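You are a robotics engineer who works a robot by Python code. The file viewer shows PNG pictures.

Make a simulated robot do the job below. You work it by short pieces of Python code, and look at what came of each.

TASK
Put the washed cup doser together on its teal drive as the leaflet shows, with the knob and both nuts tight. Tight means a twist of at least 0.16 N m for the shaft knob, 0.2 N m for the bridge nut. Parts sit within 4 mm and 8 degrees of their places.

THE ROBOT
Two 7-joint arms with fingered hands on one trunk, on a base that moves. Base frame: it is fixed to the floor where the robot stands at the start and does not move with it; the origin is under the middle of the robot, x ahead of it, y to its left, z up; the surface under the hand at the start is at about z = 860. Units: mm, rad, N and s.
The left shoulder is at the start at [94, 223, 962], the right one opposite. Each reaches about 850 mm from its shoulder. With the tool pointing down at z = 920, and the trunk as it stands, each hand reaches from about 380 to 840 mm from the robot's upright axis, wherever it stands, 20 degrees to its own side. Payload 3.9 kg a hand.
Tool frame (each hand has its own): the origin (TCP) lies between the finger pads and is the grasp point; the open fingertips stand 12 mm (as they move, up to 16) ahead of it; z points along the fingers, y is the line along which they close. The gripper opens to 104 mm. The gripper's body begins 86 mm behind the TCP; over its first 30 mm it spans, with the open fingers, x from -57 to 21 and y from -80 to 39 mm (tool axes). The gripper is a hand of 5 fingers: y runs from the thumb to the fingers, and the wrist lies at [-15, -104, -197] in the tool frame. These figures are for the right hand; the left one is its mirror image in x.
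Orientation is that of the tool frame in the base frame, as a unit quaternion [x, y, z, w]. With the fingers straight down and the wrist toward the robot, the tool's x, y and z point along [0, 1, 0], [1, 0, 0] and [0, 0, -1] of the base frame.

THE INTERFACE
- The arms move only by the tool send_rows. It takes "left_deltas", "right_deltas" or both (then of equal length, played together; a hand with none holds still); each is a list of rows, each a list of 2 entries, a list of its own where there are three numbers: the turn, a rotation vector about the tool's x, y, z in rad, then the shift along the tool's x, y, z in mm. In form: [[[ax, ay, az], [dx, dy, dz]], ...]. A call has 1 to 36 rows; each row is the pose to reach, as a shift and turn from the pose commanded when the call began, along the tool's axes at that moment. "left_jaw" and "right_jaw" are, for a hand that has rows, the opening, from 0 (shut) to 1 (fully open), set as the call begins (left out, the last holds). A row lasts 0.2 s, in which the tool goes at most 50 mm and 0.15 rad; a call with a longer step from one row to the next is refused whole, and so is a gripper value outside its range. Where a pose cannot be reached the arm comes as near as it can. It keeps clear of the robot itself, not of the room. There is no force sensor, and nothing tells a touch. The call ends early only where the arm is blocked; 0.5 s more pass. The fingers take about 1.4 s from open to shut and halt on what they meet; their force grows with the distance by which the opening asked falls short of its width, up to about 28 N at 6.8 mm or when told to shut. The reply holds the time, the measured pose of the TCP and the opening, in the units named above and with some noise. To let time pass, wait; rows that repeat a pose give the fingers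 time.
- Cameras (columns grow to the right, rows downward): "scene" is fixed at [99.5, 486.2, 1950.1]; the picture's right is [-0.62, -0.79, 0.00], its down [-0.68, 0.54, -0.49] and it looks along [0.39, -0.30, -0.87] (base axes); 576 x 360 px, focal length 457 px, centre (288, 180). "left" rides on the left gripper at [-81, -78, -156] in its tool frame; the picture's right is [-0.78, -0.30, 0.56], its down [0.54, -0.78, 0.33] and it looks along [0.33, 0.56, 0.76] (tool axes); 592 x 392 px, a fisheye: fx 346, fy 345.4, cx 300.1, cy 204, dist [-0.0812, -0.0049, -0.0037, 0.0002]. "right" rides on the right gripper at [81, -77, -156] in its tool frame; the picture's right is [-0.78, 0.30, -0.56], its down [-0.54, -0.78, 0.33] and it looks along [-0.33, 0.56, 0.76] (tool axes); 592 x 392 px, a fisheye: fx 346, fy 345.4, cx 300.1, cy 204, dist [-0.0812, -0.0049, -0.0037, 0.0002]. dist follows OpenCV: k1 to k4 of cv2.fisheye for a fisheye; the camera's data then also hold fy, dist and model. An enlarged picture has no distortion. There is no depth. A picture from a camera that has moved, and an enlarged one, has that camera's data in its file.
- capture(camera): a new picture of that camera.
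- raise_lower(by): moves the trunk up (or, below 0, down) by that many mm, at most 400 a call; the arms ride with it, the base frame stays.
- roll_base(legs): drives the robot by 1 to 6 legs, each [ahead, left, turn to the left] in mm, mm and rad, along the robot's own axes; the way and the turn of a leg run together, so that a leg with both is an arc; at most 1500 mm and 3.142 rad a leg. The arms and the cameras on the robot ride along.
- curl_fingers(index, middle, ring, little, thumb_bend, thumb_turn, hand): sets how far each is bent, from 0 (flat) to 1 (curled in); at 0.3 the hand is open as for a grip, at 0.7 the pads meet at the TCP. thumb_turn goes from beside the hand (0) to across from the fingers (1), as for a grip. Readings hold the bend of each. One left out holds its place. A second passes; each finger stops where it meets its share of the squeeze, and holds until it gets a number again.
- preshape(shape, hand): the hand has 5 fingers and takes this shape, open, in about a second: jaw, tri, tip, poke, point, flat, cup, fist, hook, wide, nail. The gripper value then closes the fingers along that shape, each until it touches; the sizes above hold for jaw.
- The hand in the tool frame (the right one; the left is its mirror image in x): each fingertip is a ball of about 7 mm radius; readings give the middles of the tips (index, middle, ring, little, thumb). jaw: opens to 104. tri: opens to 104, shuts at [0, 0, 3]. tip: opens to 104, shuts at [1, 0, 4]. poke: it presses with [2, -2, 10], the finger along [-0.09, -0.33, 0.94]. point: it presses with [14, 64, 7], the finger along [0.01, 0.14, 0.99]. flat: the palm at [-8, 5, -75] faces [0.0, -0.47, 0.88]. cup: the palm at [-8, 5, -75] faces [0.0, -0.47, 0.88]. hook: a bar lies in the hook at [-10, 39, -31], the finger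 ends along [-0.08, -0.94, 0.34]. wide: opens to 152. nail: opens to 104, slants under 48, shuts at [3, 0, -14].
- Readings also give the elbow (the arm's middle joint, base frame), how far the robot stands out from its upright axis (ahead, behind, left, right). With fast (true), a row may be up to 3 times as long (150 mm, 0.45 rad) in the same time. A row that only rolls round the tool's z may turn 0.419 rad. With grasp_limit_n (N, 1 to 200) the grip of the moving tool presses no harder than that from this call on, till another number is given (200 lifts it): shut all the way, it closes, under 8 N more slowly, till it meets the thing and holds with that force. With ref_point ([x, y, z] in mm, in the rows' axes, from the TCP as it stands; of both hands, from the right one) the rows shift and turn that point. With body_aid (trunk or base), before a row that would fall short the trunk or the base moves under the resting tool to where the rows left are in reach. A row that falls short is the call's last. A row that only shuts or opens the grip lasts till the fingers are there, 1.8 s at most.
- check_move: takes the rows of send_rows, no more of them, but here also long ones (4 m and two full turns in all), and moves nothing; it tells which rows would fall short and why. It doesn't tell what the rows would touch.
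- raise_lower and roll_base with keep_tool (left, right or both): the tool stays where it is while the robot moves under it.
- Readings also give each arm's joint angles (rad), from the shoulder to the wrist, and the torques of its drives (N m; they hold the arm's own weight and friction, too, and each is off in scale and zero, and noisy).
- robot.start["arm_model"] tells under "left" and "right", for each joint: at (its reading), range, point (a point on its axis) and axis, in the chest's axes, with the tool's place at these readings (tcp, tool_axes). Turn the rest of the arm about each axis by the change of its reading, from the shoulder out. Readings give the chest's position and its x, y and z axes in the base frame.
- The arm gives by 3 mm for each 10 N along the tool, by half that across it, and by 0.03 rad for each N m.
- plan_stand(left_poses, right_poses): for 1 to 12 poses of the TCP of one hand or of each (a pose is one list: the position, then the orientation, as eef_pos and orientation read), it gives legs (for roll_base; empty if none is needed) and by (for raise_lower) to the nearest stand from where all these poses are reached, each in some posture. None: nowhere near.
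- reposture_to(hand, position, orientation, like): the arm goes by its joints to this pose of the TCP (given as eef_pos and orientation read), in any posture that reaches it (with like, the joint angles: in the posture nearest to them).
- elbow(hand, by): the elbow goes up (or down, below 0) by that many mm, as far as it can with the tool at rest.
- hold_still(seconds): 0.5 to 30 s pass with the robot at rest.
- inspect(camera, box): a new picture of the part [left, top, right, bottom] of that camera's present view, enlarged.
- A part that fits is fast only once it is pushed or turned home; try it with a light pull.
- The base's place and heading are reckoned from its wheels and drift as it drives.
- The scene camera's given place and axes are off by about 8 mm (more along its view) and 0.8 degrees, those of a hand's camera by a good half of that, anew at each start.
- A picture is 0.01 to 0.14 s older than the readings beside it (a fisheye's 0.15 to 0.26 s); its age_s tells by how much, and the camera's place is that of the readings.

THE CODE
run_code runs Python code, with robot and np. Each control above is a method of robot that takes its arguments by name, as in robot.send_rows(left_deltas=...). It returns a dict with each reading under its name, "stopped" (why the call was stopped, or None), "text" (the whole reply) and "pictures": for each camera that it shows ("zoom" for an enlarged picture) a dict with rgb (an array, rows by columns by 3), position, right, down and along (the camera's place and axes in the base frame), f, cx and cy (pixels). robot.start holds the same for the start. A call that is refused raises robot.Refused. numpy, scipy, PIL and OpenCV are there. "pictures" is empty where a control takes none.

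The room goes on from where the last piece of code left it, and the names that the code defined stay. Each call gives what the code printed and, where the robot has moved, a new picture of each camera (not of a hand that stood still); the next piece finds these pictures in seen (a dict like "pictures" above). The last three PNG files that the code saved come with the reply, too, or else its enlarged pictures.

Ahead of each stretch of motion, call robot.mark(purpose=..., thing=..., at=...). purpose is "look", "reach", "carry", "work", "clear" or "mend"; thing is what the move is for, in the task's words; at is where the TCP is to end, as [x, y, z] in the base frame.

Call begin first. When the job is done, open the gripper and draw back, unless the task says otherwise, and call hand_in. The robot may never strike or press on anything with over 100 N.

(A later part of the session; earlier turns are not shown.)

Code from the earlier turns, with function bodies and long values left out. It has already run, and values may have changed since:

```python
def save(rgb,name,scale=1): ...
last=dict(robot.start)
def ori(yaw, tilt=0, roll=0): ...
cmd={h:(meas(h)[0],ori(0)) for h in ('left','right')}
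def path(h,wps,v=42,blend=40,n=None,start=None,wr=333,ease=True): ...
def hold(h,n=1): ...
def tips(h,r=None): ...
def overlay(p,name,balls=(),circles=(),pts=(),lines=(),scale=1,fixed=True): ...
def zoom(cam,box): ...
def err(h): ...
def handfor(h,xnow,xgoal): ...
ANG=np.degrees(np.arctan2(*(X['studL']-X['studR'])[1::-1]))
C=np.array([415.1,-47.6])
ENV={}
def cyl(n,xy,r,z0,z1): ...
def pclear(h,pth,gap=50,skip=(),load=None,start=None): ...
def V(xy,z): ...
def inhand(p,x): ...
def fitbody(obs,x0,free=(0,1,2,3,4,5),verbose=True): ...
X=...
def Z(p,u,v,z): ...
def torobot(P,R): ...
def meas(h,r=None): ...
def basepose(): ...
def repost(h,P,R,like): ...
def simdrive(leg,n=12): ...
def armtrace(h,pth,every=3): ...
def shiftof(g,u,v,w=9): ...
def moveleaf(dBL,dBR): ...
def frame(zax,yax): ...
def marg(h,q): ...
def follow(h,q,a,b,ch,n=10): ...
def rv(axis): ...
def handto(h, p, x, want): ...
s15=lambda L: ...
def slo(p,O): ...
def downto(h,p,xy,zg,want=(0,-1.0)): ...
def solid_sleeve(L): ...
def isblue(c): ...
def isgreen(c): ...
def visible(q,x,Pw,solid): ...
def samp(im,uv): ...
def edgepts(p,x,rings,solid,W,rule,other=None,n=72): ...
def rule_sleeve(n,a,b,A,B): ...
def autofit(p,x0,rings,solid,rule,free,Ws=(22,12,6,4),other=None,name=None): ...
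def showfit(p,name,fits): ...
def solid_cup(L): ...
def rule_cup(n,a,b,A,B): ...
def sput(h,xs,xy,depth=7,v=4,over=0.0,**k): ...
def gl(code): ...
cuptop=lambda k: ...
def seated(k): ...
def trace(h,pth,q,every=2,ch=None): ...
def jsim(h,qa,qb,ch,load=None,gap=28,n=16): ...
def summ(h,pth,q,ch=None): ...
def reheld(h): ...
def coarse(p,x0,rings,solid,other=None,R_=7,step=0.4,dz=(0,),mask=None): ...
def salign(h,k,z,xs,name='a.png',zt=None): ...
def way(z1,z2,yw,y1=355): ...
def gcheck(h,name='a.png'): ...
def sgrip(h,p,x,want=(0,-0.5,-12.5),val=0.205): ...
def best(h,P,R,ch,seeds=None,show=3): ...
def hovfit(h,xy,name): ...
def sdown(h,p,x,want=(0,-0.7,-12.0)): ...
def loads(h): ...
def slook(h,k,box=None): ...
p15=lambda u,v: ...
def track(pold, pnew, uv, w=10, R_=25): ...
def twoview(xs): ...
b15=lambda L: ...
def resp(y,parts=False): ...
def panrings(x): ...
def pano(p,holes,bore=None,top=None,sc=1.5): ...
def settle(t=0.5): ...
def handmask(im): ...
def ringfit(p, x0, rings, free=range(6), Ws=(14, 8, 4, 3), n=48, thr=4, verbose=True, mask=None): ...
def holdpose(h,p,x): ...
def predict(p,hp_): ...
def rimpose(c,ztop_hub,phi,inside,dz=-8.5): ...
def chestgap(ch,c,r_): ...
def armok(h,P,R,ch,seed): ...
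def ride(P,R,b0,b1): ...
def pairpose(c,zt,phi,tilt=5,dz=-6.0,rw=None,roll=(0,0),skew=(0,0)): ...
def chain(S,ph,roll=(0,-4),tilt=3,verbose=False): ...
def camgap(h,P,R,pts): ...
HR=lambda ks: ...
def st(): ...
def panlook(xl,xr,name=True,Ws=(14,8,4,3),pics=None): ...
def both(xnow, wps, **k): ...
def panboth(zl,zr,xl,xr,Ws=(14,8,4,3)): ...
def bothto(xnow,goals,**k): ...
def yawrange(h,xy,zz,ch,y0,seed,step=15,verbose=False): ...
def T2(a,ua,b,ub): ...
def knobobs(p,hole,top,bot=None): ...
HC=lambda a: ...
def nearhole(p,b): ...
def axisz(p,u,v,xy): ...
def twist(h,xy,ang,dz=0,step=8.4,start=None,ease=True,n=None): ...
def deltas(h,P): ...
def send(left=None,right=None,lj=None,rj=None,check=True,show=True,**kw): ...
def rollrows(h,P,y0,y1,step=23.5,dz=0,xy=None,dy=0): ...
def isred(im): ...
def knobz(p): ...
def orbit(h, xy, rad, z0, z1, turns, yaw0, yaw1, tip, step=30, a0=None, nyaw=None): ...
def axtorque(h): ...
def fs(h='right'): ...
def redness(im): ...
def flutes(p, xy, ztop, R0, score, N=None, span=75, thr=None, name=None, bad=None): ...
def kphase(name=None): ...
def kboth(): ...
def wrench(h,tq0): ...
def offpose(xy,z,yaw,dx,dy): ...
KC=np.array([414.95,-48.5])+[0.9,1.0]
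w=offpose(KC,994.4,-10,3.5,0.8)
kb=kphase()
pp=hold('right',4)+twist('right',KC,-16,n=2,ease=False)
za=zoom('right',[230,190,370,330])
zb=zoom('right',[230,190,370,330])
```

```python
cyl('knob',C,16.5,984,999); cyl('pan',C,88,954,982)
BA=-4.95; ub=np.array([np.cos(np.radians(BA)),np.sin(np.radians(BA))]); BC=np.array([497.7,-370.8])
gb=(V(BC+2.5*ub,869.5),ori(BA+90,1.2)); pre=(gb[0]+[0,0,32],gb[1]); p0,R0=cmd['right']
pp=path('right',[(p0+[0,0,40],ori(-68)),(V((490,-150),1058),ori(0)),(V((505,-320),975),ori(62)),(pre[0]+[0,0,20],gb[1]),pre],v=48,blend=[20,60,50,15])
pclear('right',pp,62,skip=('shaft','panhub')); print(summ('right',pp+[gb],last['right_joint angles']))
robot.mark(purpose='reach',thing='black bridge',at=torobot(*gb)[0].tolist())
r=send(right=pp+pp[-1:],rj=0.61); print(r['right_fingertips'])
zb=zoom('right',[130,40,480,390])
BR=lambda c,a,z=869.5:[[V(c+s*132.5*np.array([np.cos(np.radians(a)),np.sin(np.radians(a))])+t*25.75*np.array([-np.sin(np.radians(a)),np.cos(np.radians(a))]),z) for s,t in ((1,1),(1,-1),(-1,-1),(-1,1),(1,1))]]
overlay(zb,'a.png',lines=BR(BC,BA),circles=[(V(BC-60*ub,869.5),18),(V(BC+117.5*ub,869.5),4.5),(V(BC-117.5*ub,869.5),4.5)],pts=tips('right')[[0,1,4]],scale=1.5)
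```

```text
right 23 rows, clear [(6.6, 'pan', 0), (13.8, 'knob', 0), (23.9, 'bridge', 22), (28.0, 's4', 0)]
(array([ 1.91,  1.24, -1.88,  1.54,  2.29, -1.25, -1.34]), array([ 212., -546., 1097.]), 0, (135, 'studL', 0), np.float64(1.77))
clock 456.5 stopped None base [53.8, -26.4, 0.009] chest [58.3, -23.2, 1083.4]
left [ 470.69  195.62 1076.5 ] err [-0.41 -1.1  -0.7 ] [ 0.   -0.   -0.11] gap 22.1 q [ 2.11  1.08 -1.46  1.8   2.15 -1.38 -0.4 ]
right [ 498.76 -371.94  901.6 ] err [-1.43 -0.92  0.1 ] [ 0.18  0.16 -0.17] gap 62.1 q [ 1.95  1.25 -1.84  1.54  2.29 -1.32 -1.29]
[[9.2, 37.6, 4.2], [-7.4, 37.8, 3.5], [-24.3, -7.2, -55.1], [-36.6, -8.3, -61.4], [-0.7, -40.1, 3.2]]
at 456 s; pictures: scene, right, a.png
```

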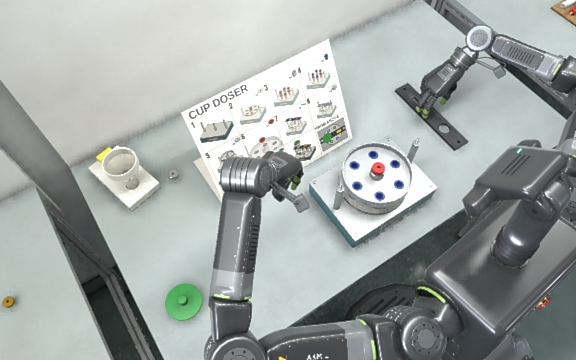

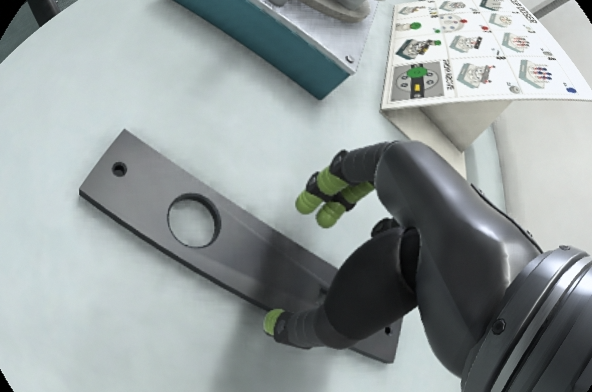

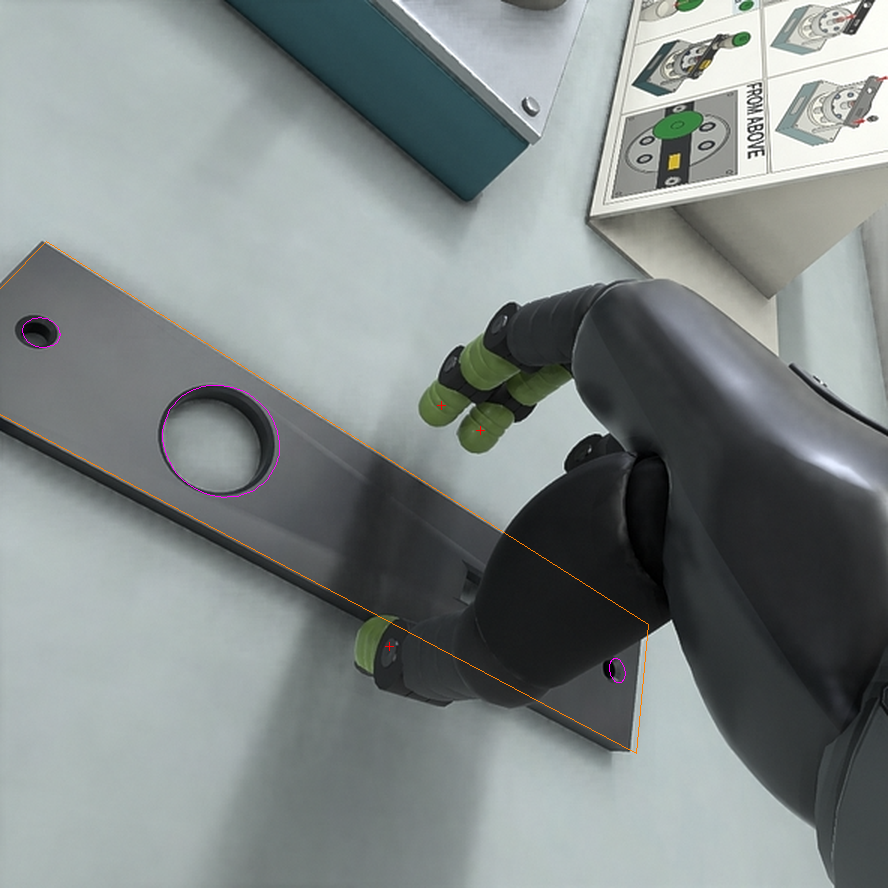

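```python
BZ1=[70,110,240,280]; BZ2=[345,295,415,365]
z1=zoom('right',BZ1); z2=zoom('right',BZ2); save(z1['rgb'],'a.png',1.5); save(z2['rgb'],'b.png',1.5)
```

```text
at 456 s; pictures: a.png, b.png
```

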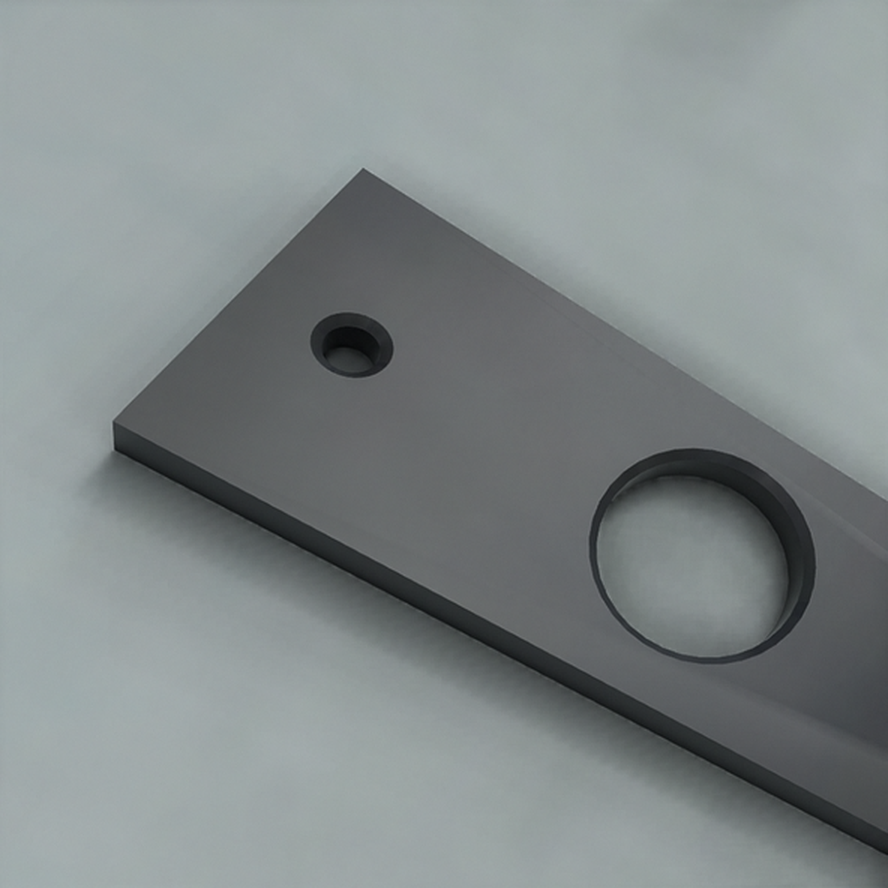

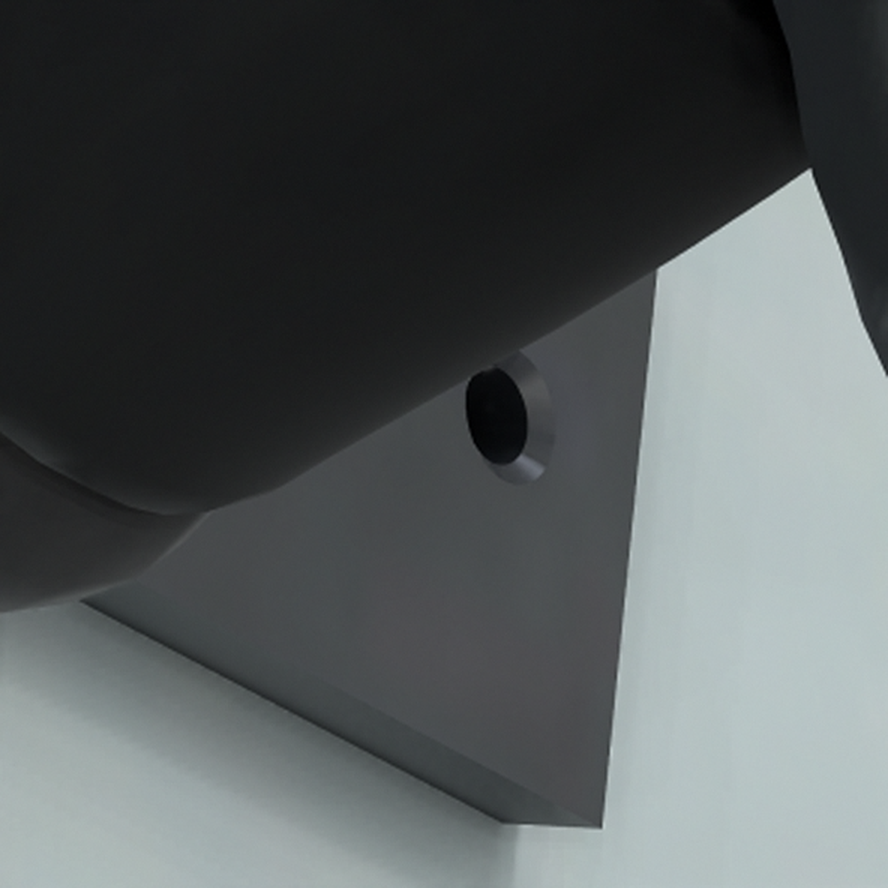

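```python
HL=117.9
def bobs(p,hL=None,hR=None,rnd=None,**cs):
    o=[]
    if hL: o.append((p,(-HL,0,0),5.3,b15(hL)))
    if hR: o.append((p,(HL,0,0),5.3,b15(hR)))
    if rnd: o.append((p,(-60,0,0),18.3,b15(rnd)))
    for k,v in cs.items():   # c<end><side><t|b>: end m/p (x), side m/p (y)
        o.append((p,((-1 if k[1]=='m' else 1)*LB_,(-1 if k[2]=='m' else 1)*WB_,0 if k[3]=='t' else -TB_),0,list(p15(*v))))
    return o
LB_,WB_,TB_=132.7,25.75,8.0
for zz in (868.5,869.5,870.5):
    pts=[Z(z1,*p15(*u),zz) for u in ((363,168),(113,421),(352,345),(702,555))]+[Z(z2,*p15(*u),zz) for u in ((602,828),(510,416))]
    print(zz,'width',np.linalg.norm(pts[0]-pts[1]).round(1),'length',np.linalg.norm(pts[1]-pts[4]).round(1),'holes',np.linalg.norm(pts[2]-pts[5]).round(1),'round',np.linalg.norm(pts[2]-pts[3]).round(1))
print(np.linalg.norm(X['studL']-X['studR']))
o=bobs(z1,hL=[310,394,312,378],rnd=[589,816,448,663],cmpt=(363,168),cmmt=(113,421),cmmb=(115,451))+bobs(z2,hR=[466,555,None,485],cpmt=(602,828),cpmb=(508,824))
xb,_=fitbody(o,[*BC,869.5,0,0,BA],free=(0,1,2,5))
```

```text
868.5 width 51.5 length 263.8 holes 234.2 round 56.9
869.5 width 51.3 length 262.4 holes 232.9 round 56.6
870.5 width 51.0 length 261.0 holes 231.7 round 56.3
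235.99968541565053
fit [ 496.53 -370.35  867.18    0.      0.     -5.01] res [[-1, 0, 0, 1], [-2, 1, -1, 2], [0, 1], [1, 0], [0, -5], [-1, 0, 0, 2], [-1, -1], [8, -1]]
at 456 s; pictures: none, as the robot has not moved
```

```python
TB_=9.6; xb,_=fitbody([ (p,(c[0],c[1],-TB_ if c[2]<0 else 0),r_,b) for p,c,r_,b in o],xb,free=(0,1,2,5))
BC=np.array([497.0,-370.4]); gb=(V(BC+2.5*ub,868.5)+ori(BA+90).apply([0,1.0,0]),ori(BA+90,1.0))
w=(gb[0]-err('right')*[0.7,0.7,0],gb[1]); tq0=np.array(last['right_joint torques'])
r=send(right=path('right',[w],n=6)+[w],show=False); print(meas('right')[0]-gb[0],tips('right')[[0,1,4]].round(1),fs(),wrench('right',tq0))
zb=zoom('right',[200,150,400,350]); save(zb['rgb'],'a.png',1.5)
```

```text
fit [ 496.54 -370.38  867.34    0.      0.     -4.99] res [[-1, 0, 0, 1], [-2, 1, -1, 2], [0, 1], [1, 0], [0, -2], [0, 2, 0, 2], [0, -1], [-1, -1]]
[2.11 1.77 2.8 ] [[ 495.8 -329.5  867.7]
 [ 512.4 -330.8  868.4]
 [ 498.9 -407.8  867.5]] gap 61.9 tips [[9.2, 37.6, 4.2], [-7.4, 37.8, 3.5], [-0.7, -40.1, 3.2]] err [1.1 1.1 2.8] tq [-0.08, 0.41, -0.16] Mz 0.11 [ 0.1  0.7 -7.2]
at 458 s; pictures: scene, right, a.png
```

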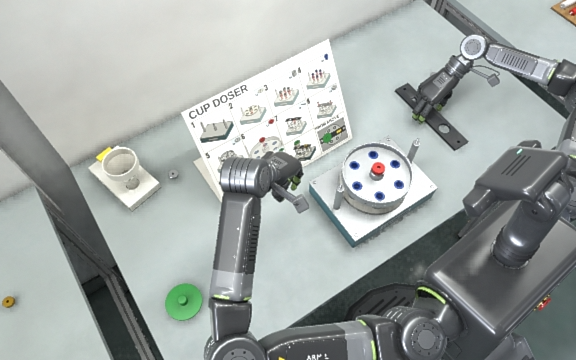

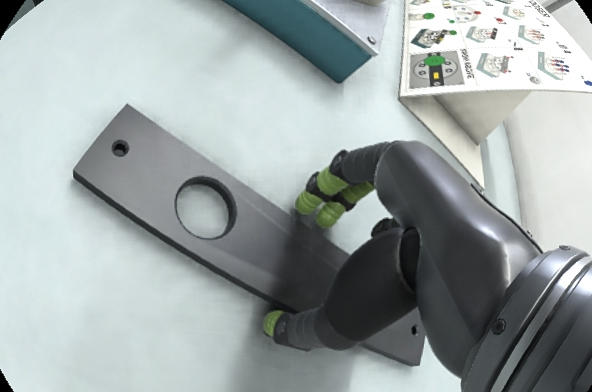

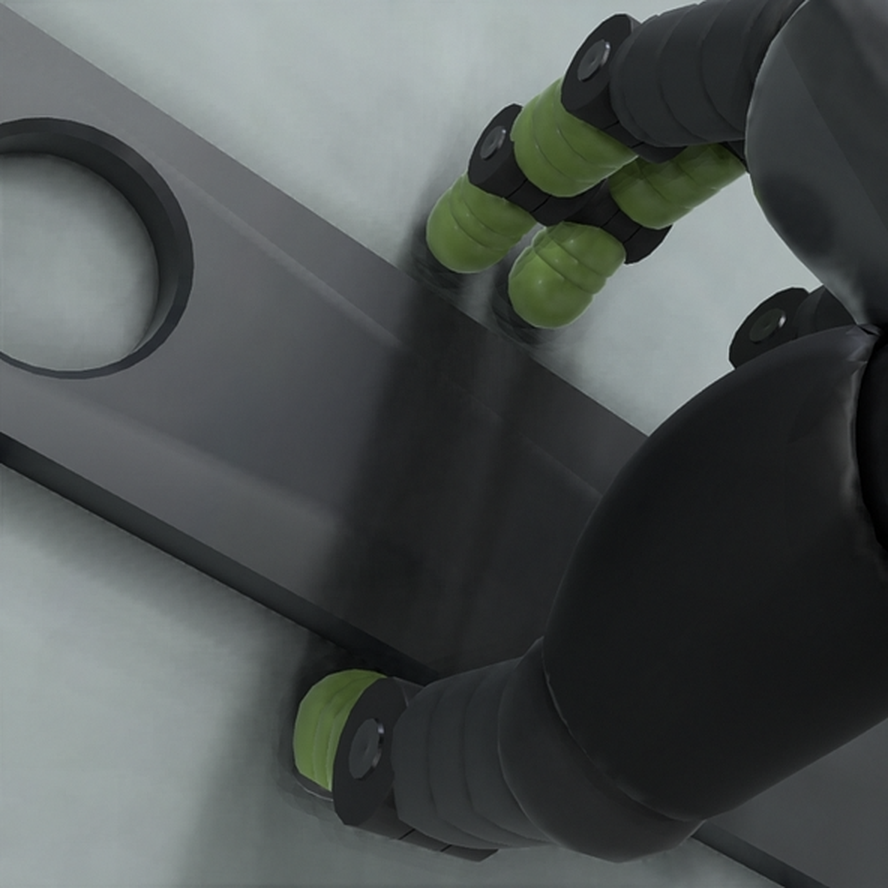

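```python
BZ1=[62,88,242,268]; BZ2=[365,305,435,375]
z1=zoom('right',BZ1); z2=zoom('right',BZ2); save(z1['rgb'],'a.png',1.5); save(z2['rgb'],'b.png',1.5)
zs=zoom('scene',[405,75,465,135]); save(zs['rgb'],'c.png',1.5)
```

```text
at 458 s; pictures: a.png, b.png, c.png
```

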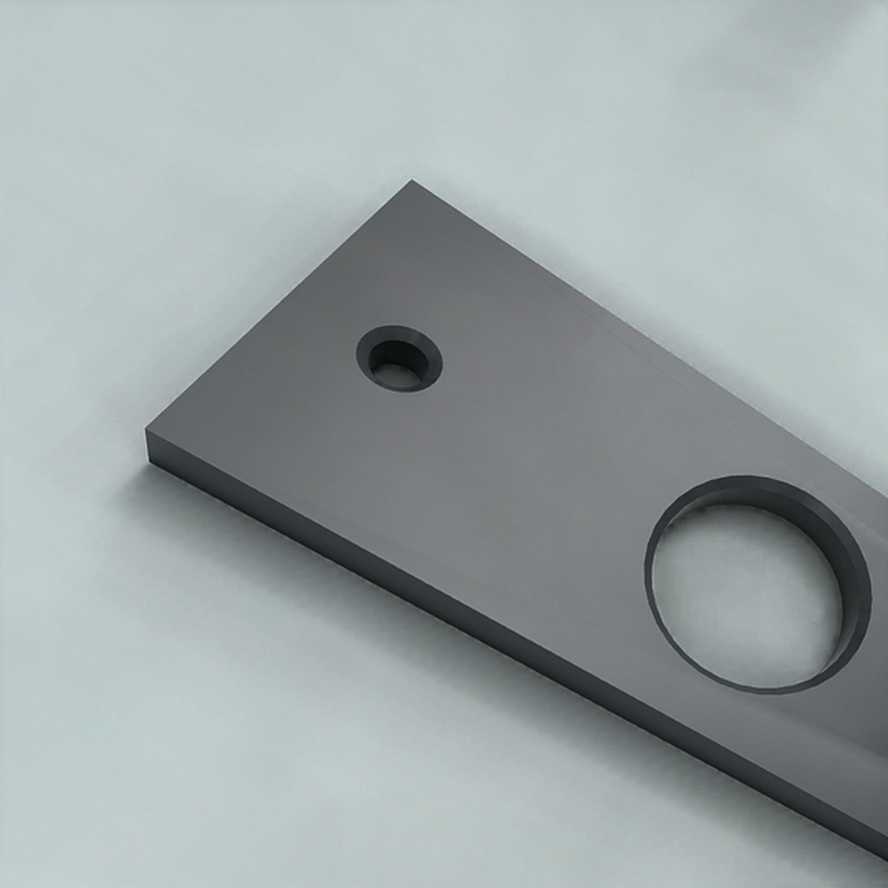

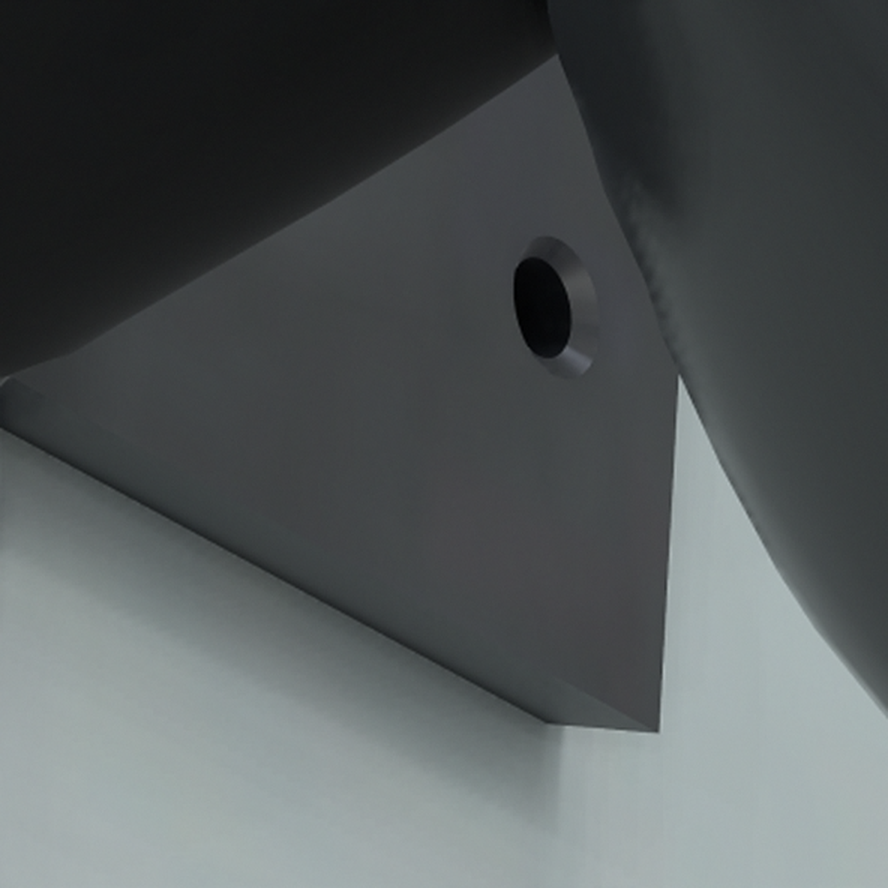

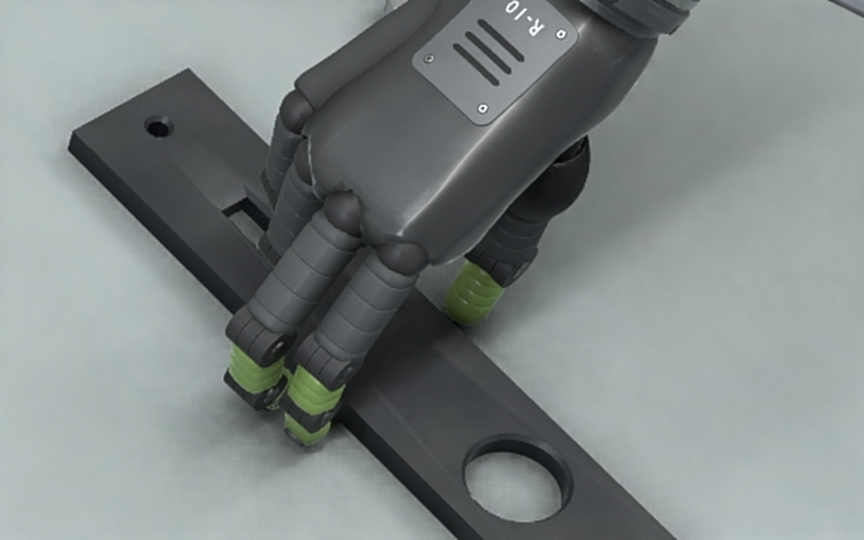

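```python
o=bobs(z1,hL=[356,443,325,393],rnd=[644,872,475,694],cmpt=(412,180),cmmt=(145,428),cmmb=(148,462))+bobs(z2,hR=[513,600,236,378],cpmt=(659,733),cpmb=(552,722))
xb,_=fitbody(o,xb,free=(0,1,2,5)); xb6,_=fitbody(o,xb); print(inhand(z1,xb),tips('right')[[0,1,4]].round(1))
```

```text
fit [ 496.96 -370.61  867.59    0.      0.     -5.03] res [[-1, 0, 0, 0], [-2, 0, -1, 2], [-1, 1], [1, 0], [2, -1], [0, 1, 0, 3], [0, -1], [0, 0]]
fit [ 497.13 -370.75  867.83   -0.3     0.25   -4.93] res [[-1, 0, 0, 0], [-1, 1, -1, 2], [-1, 0], [1, 0], [1, -1], [0, 0, 0, 3], [0, -2], [0, 0]]
(array([ 3.78, -1.97,  3.94]), array([ 0.  ,  0.02, -1.  ])) [[ 495.8 -329.5  867.7]
 [ 512.4 -330.8  868.4]
 [ 498.9 -407.8  867.5]]
at 458 s; pictures: none, as the robot has not moved
```

```python
HPB=holdpose('right',z1,xb); p0,R0=cmd['right']; p0=p0+[-1.5,-0.8,0]
r=send(right=[(p0+[0,0,1],R0)]*3+[(p0+[0,0,-2],R0),(p0+[0,0,-4.5],R0),(p0+[0,0,-4.5],R0)],rj=0.42,grasp_limit_n=9,show=False,check=False); print(tips('right')[[0,1,4]].round(1),fs(),wrench('right',tq0))
zb0=zoom('right',[200,150,400,350])
robot.mark(purpose='carry',thing='black bridge',at=torobot(V(C,1030),R0)[0].tolist())
pp=[(p0+[0,0,d],R0) for d in (-1,3,8,13,15,15)]
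r=send(right=pp,show=False); print(tips('right')[[0,1,4]].round(1),fs(),wrench('right',tq0))
zb=zoom('right',[200,150,400,350]); save(np.hstack([zb0['rgb'],zb['rgb']]),'c.png')
z1=zoom('right',BZ1); z2=zoom('right',BZ2); save(z1['rgb'],'a.png',1.5); save(z2['rgb'],'b.png',1.5)
```

```text
[[ 492.  -338.2  868.2]
 [ 510.7 -339.6  867.1]
 [ 496.5 -409.4  868.4]] gap 54.0 tips [[9.3, 31.9, 3.6], [-9.4, 32.1, 4.9], [-1.4, -38.6, 3.1]] err [-0.6 -1.1  7.7] tq [-0.06, 0.38, -0.12] Mz 0.07 [ -0.2   3.7 -13.4]
[[ 492.6 -340.7  880.4]
 [ 509.4 -343.1  881. ]
 [ 497.3 -403.6  879.3]] gap 46.9 tips [[8.8, 29.8, 3.4], [-8.1, 28.9, 2.8], [-1.2, -32.5, 3.0]] err [-0.2 -1.5 -0.4] tq [0.8, 0.38, 0.0] Mz 0.04 [-0.6 -0.9  4.2]
at 461 s; pictures: scene, right, c.png, a.png, b.png
```

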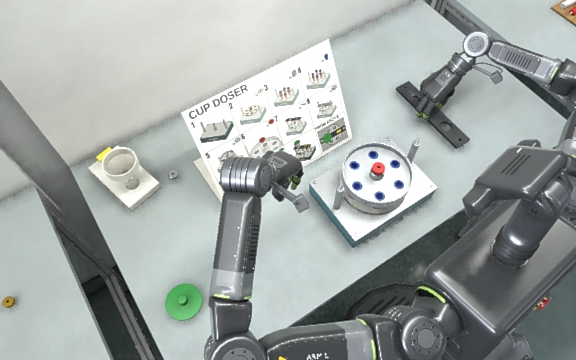

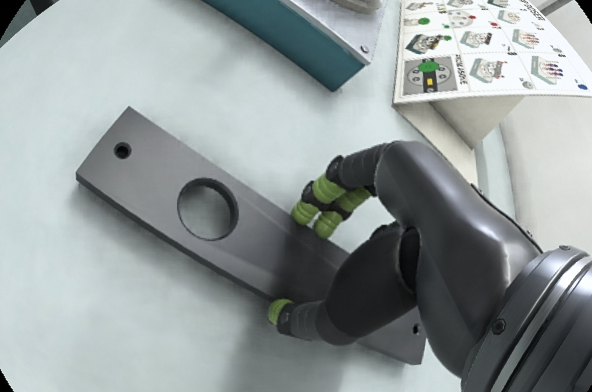

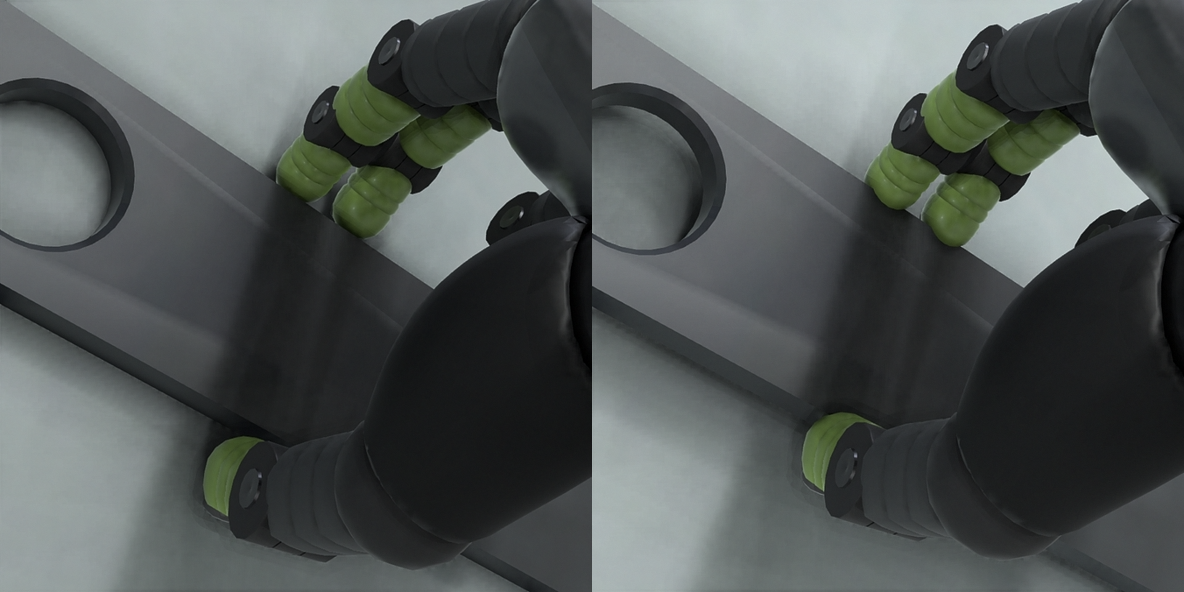

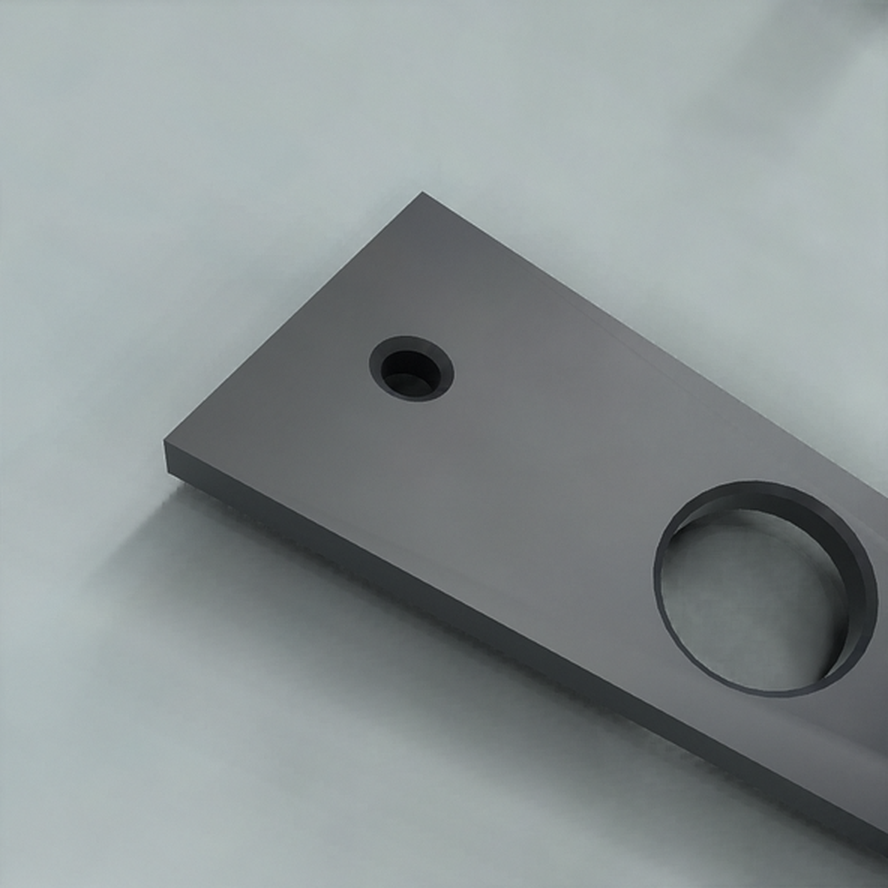

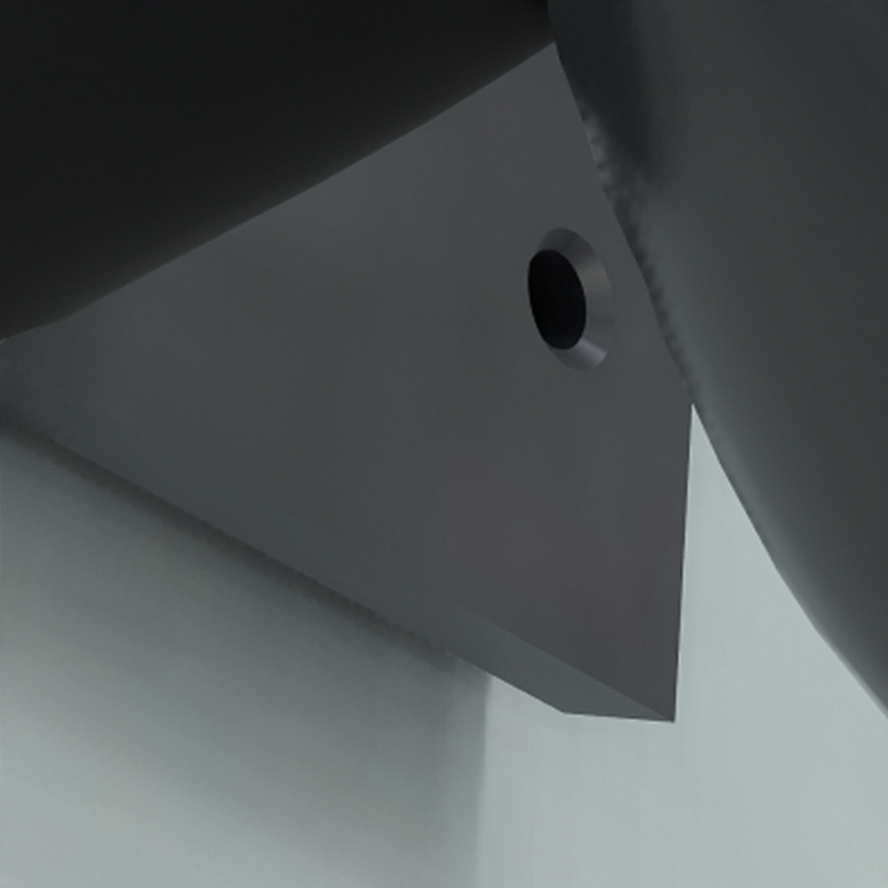

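```python
o=bobs(z1,hL=[369,455,336,403],rnd=[653,878,480,698],cmpt=(422,191),cmmt=(163,439),cmmb=(167,473))+bobs(z2,hR=[527,614,228,371],cpmt=(675,722),cpmb=(566,712))
xb,_=fitbody(o,xb); print(inhand(z1,xb))
BRG=[((-HL,0,0),5.3),((-60,0,0),18.3)]
def shiftof(a,b):
    import cv2
    (dx,dy),c=cv2.phaseCorrelate(a.astype(np.float32),b.astype(np.float32),cv2.createHanningWindow(a.shape[::-1],cv2.CV_32F)); return round(dx,1),round(dy,1)
settle(1.0); z1b=zoom('right',BZ1); z2b=zoom('right',BZ2); print(fs())
print(shiftof(z1['rgb'].mean(2)[180:310,210:340],z1b['rgb'].mean(2)[180:310,210:340]),shiftof(z2['rgb'].mean(2)[130:270,310:420],z2b['rgb'].mean(2)[130:270,310:420]))
zs=zoom('scene',[390,70,480,160]); save(zs['rgb'],'c.png',1.5)
```

```text
fit [ 496.51 -372.53  878.52    0.34   -0.26   -4.77] res [[-1, 0, -1, 0], [-1, 1, 0, 2], [0, 1], [1, 0], [0, -1], [-1, 0, 0, 2], [0, -1], [1, 0]]
(array([ 2.06, -1.18,  4.63]), array([ 0.01,  0.02, -1.  ]))
gap 46.9 tips [[8.8, 29.8, 3.4], [-8.1, 28.9, 2.8], [-1.2, -32.5, 3.0]] err [-0.1 -1.7 -0.6] tq [0.8, 0.39, -0.08] Mz 0.13
(0.6, -0.3) (-2.0, -0.1)
at 462 s; pictures: scene, c.png
```

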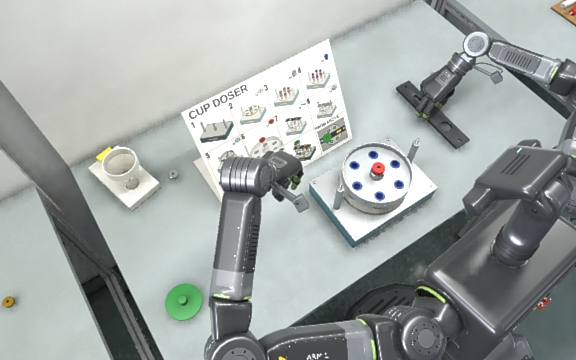

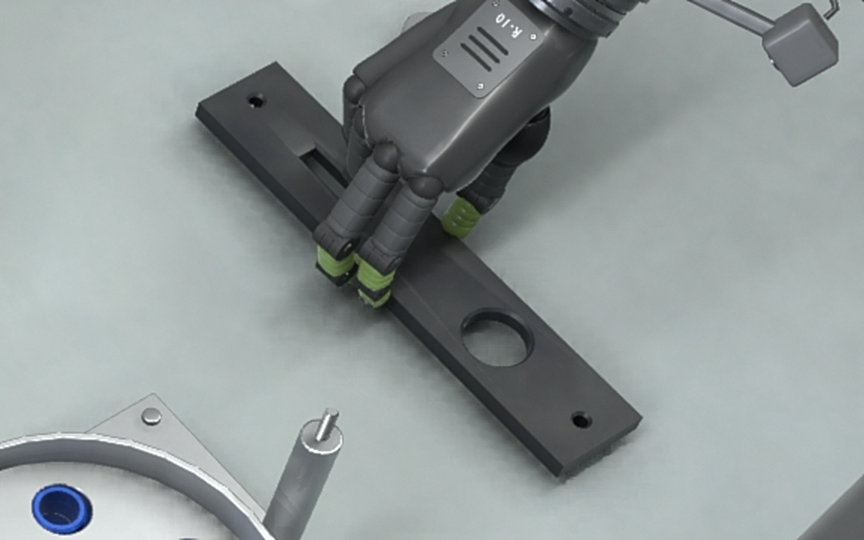

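```python
del ENV['bridge']; HPB=holdpose('right',z1,xb); PM=(X['studL'][:2]+X['studR'][:2])/2; BT=ANG-180; print(PM,BT)
W=[[*xb[:2],910,0,0,xb[5]-8],[485,-330,1010,0,0,-68],[450,-200,1054,0,0,-92],[*PM,1056,0,0,BT],[*PM,1046,0,0,BT]]
pp=path('right',[handfor('right',xb,g) for g in W],v=27,blend=[20,60,60,8])
L=np.array([(x,y,z,0.5) for x in np.linspace(-132,132,23) for y in (-25,0,25) for z in (0,-9.6)]); L[:,:3]=HPB[0]+HPB[1].apply(L[:,:3])
pclear('right',pp,47,load=L); print(summ('right',pp,last['right_joint angles']))
```

```text
[414.93 -47.53] -94.86981574784949
right 28 rows, clear [(5.0, 'postR', 16), (6.1, 'studL', 27), (6.3, 'studR', 27), (9.2, 'table', 0)]
(array([ 2.44,  0.41, -1.66,  2.15,  1.61, -1.54,  1.81]), array([ 319., -357., 1284.]), 0, (174, 'table', 0), np.float64(1.55))
at 462 s; pictures: none, as the robot has not moved
```

```python
W=[[*xb[:2],910,0,0,xb[5]-8],[495,-345,1040,0,0,-72],[455,-200,1062,0,0,-92],[*PM,1058,0,0,BT],[*PM,1046,0,0,BT]]
pp=path('right',[handfor('right',xb,g) for g in W],v=27,blend=[20,50,60,8])
assert pclear('right',pp[:-3],47,load=L,skip=('table',))>14
r=send(right=pp+pp[-1:]); print(fs())
z1=zoom('right',BZ1); z2=zoom('right',BZ2); zl=zoom('left',[300,0,480,170])
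save(z1['rgb'],'a.png',1.5); save(z2['rgb'],'b.png',1.5); save(zl['rgb'],'c.png',1.5)
```

```text
right 26 rows, clear [(20.0, 'studR', 24), (22.8, 'studL', 25), (32.3, 'postR', 17), (51.1, 'knob', 24)]
clock 469.1 stopped None base [53.8, -26.4, 0.009] chest [59.1, -21.0, 1081.9]
left [ 471.2   198.22 1076.  ] err [ 0.11  1.5  -1.2 ] [-0.02  0.11 -0.  ] gap 22.1 q [ 2.12  1.08 -1.46  1.8   2.15 -1.39 -0.4 ]
right [ 416.47  -51.29 1050.9 ] err [-1.24 -1.17 -0.05] [ 0.19 -0.09  0.28] gap 46.8 q [ 2.5   0.43 -1.7   2.16  1.64 -1.49  1.8 ]
gap 46.8 tips [[8.8, 29.8, 3.4], [-8.1, 28.9, 2.8], [-1.2, -32.5, 3.0]] err [-1.2 -1.2 -0.1] tq [-1.25, 0.0, -0.07] Mz 0.22
at 469 s; pictures: scene, right, a.png, b.png, c.png
```

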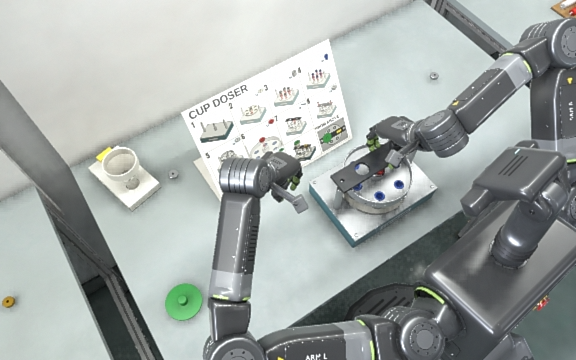

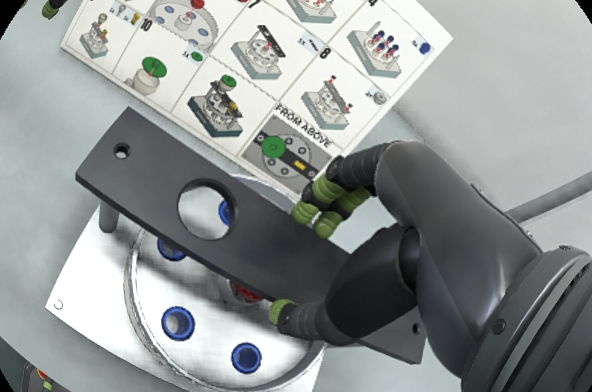

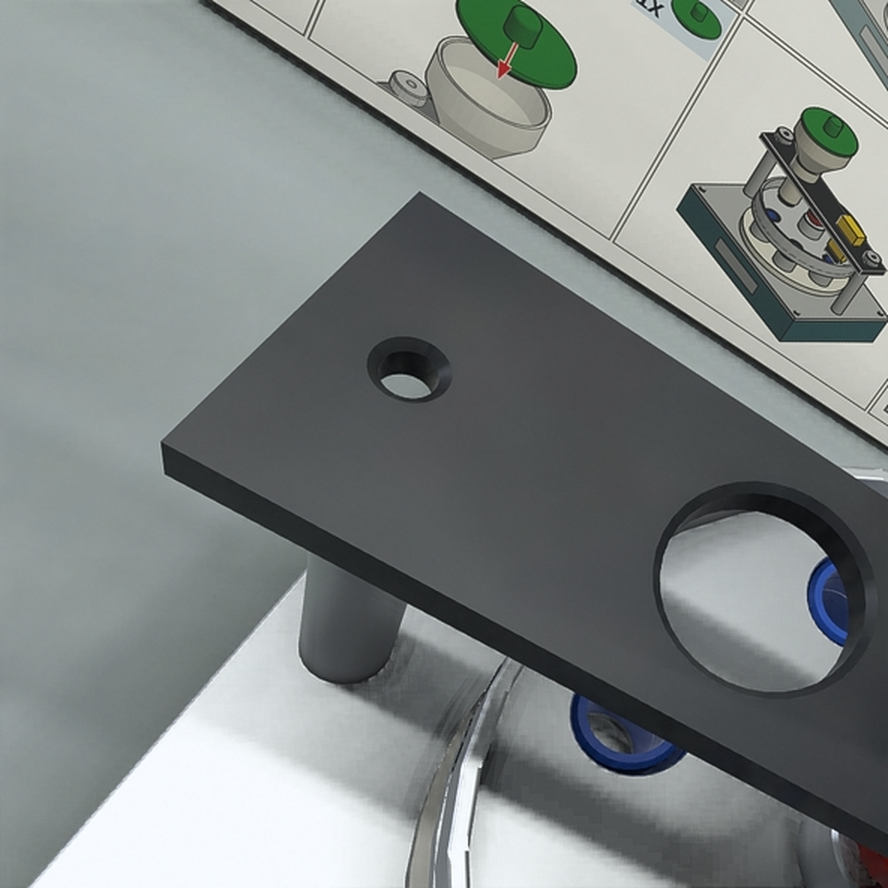

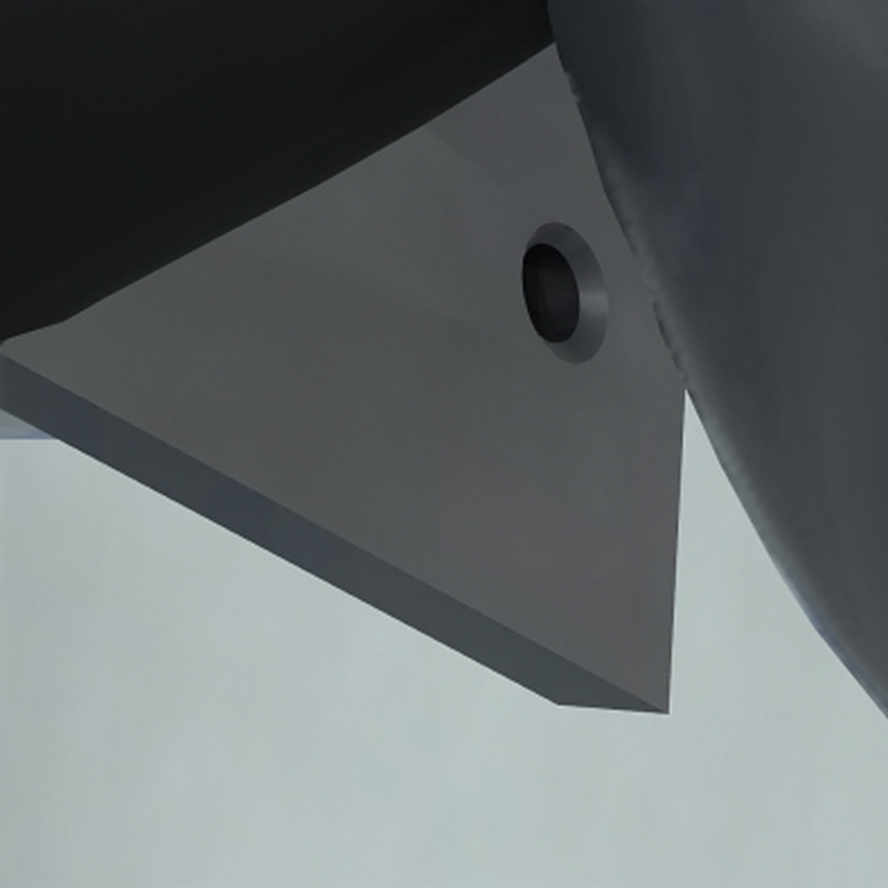

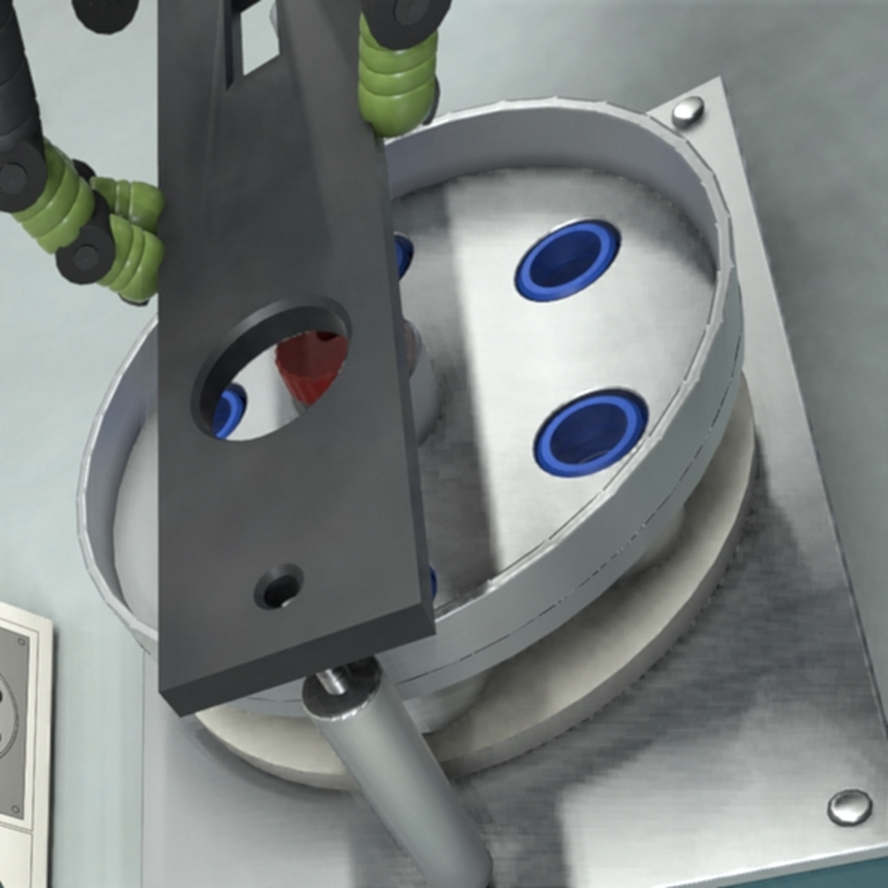

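```python
zl2=zoom('left',[270,0,500,230]); zr3=zoom('right',[40,200,280,392])
overlay(zl2,'a.png',pts=[X[k] for k in ('sFL','sNL','sNR')],scale=1.5); overlay(zr3,'b.png',pts=[X[k] for k in ('sNL',)],circles=[(HC(a),13.16) for a in np.arange(24.9,360,60)]+[(V(X['studL'],914.5),9)],scale=1.5)
```

```text
at 469 s; pictures: a.png, b.png
```

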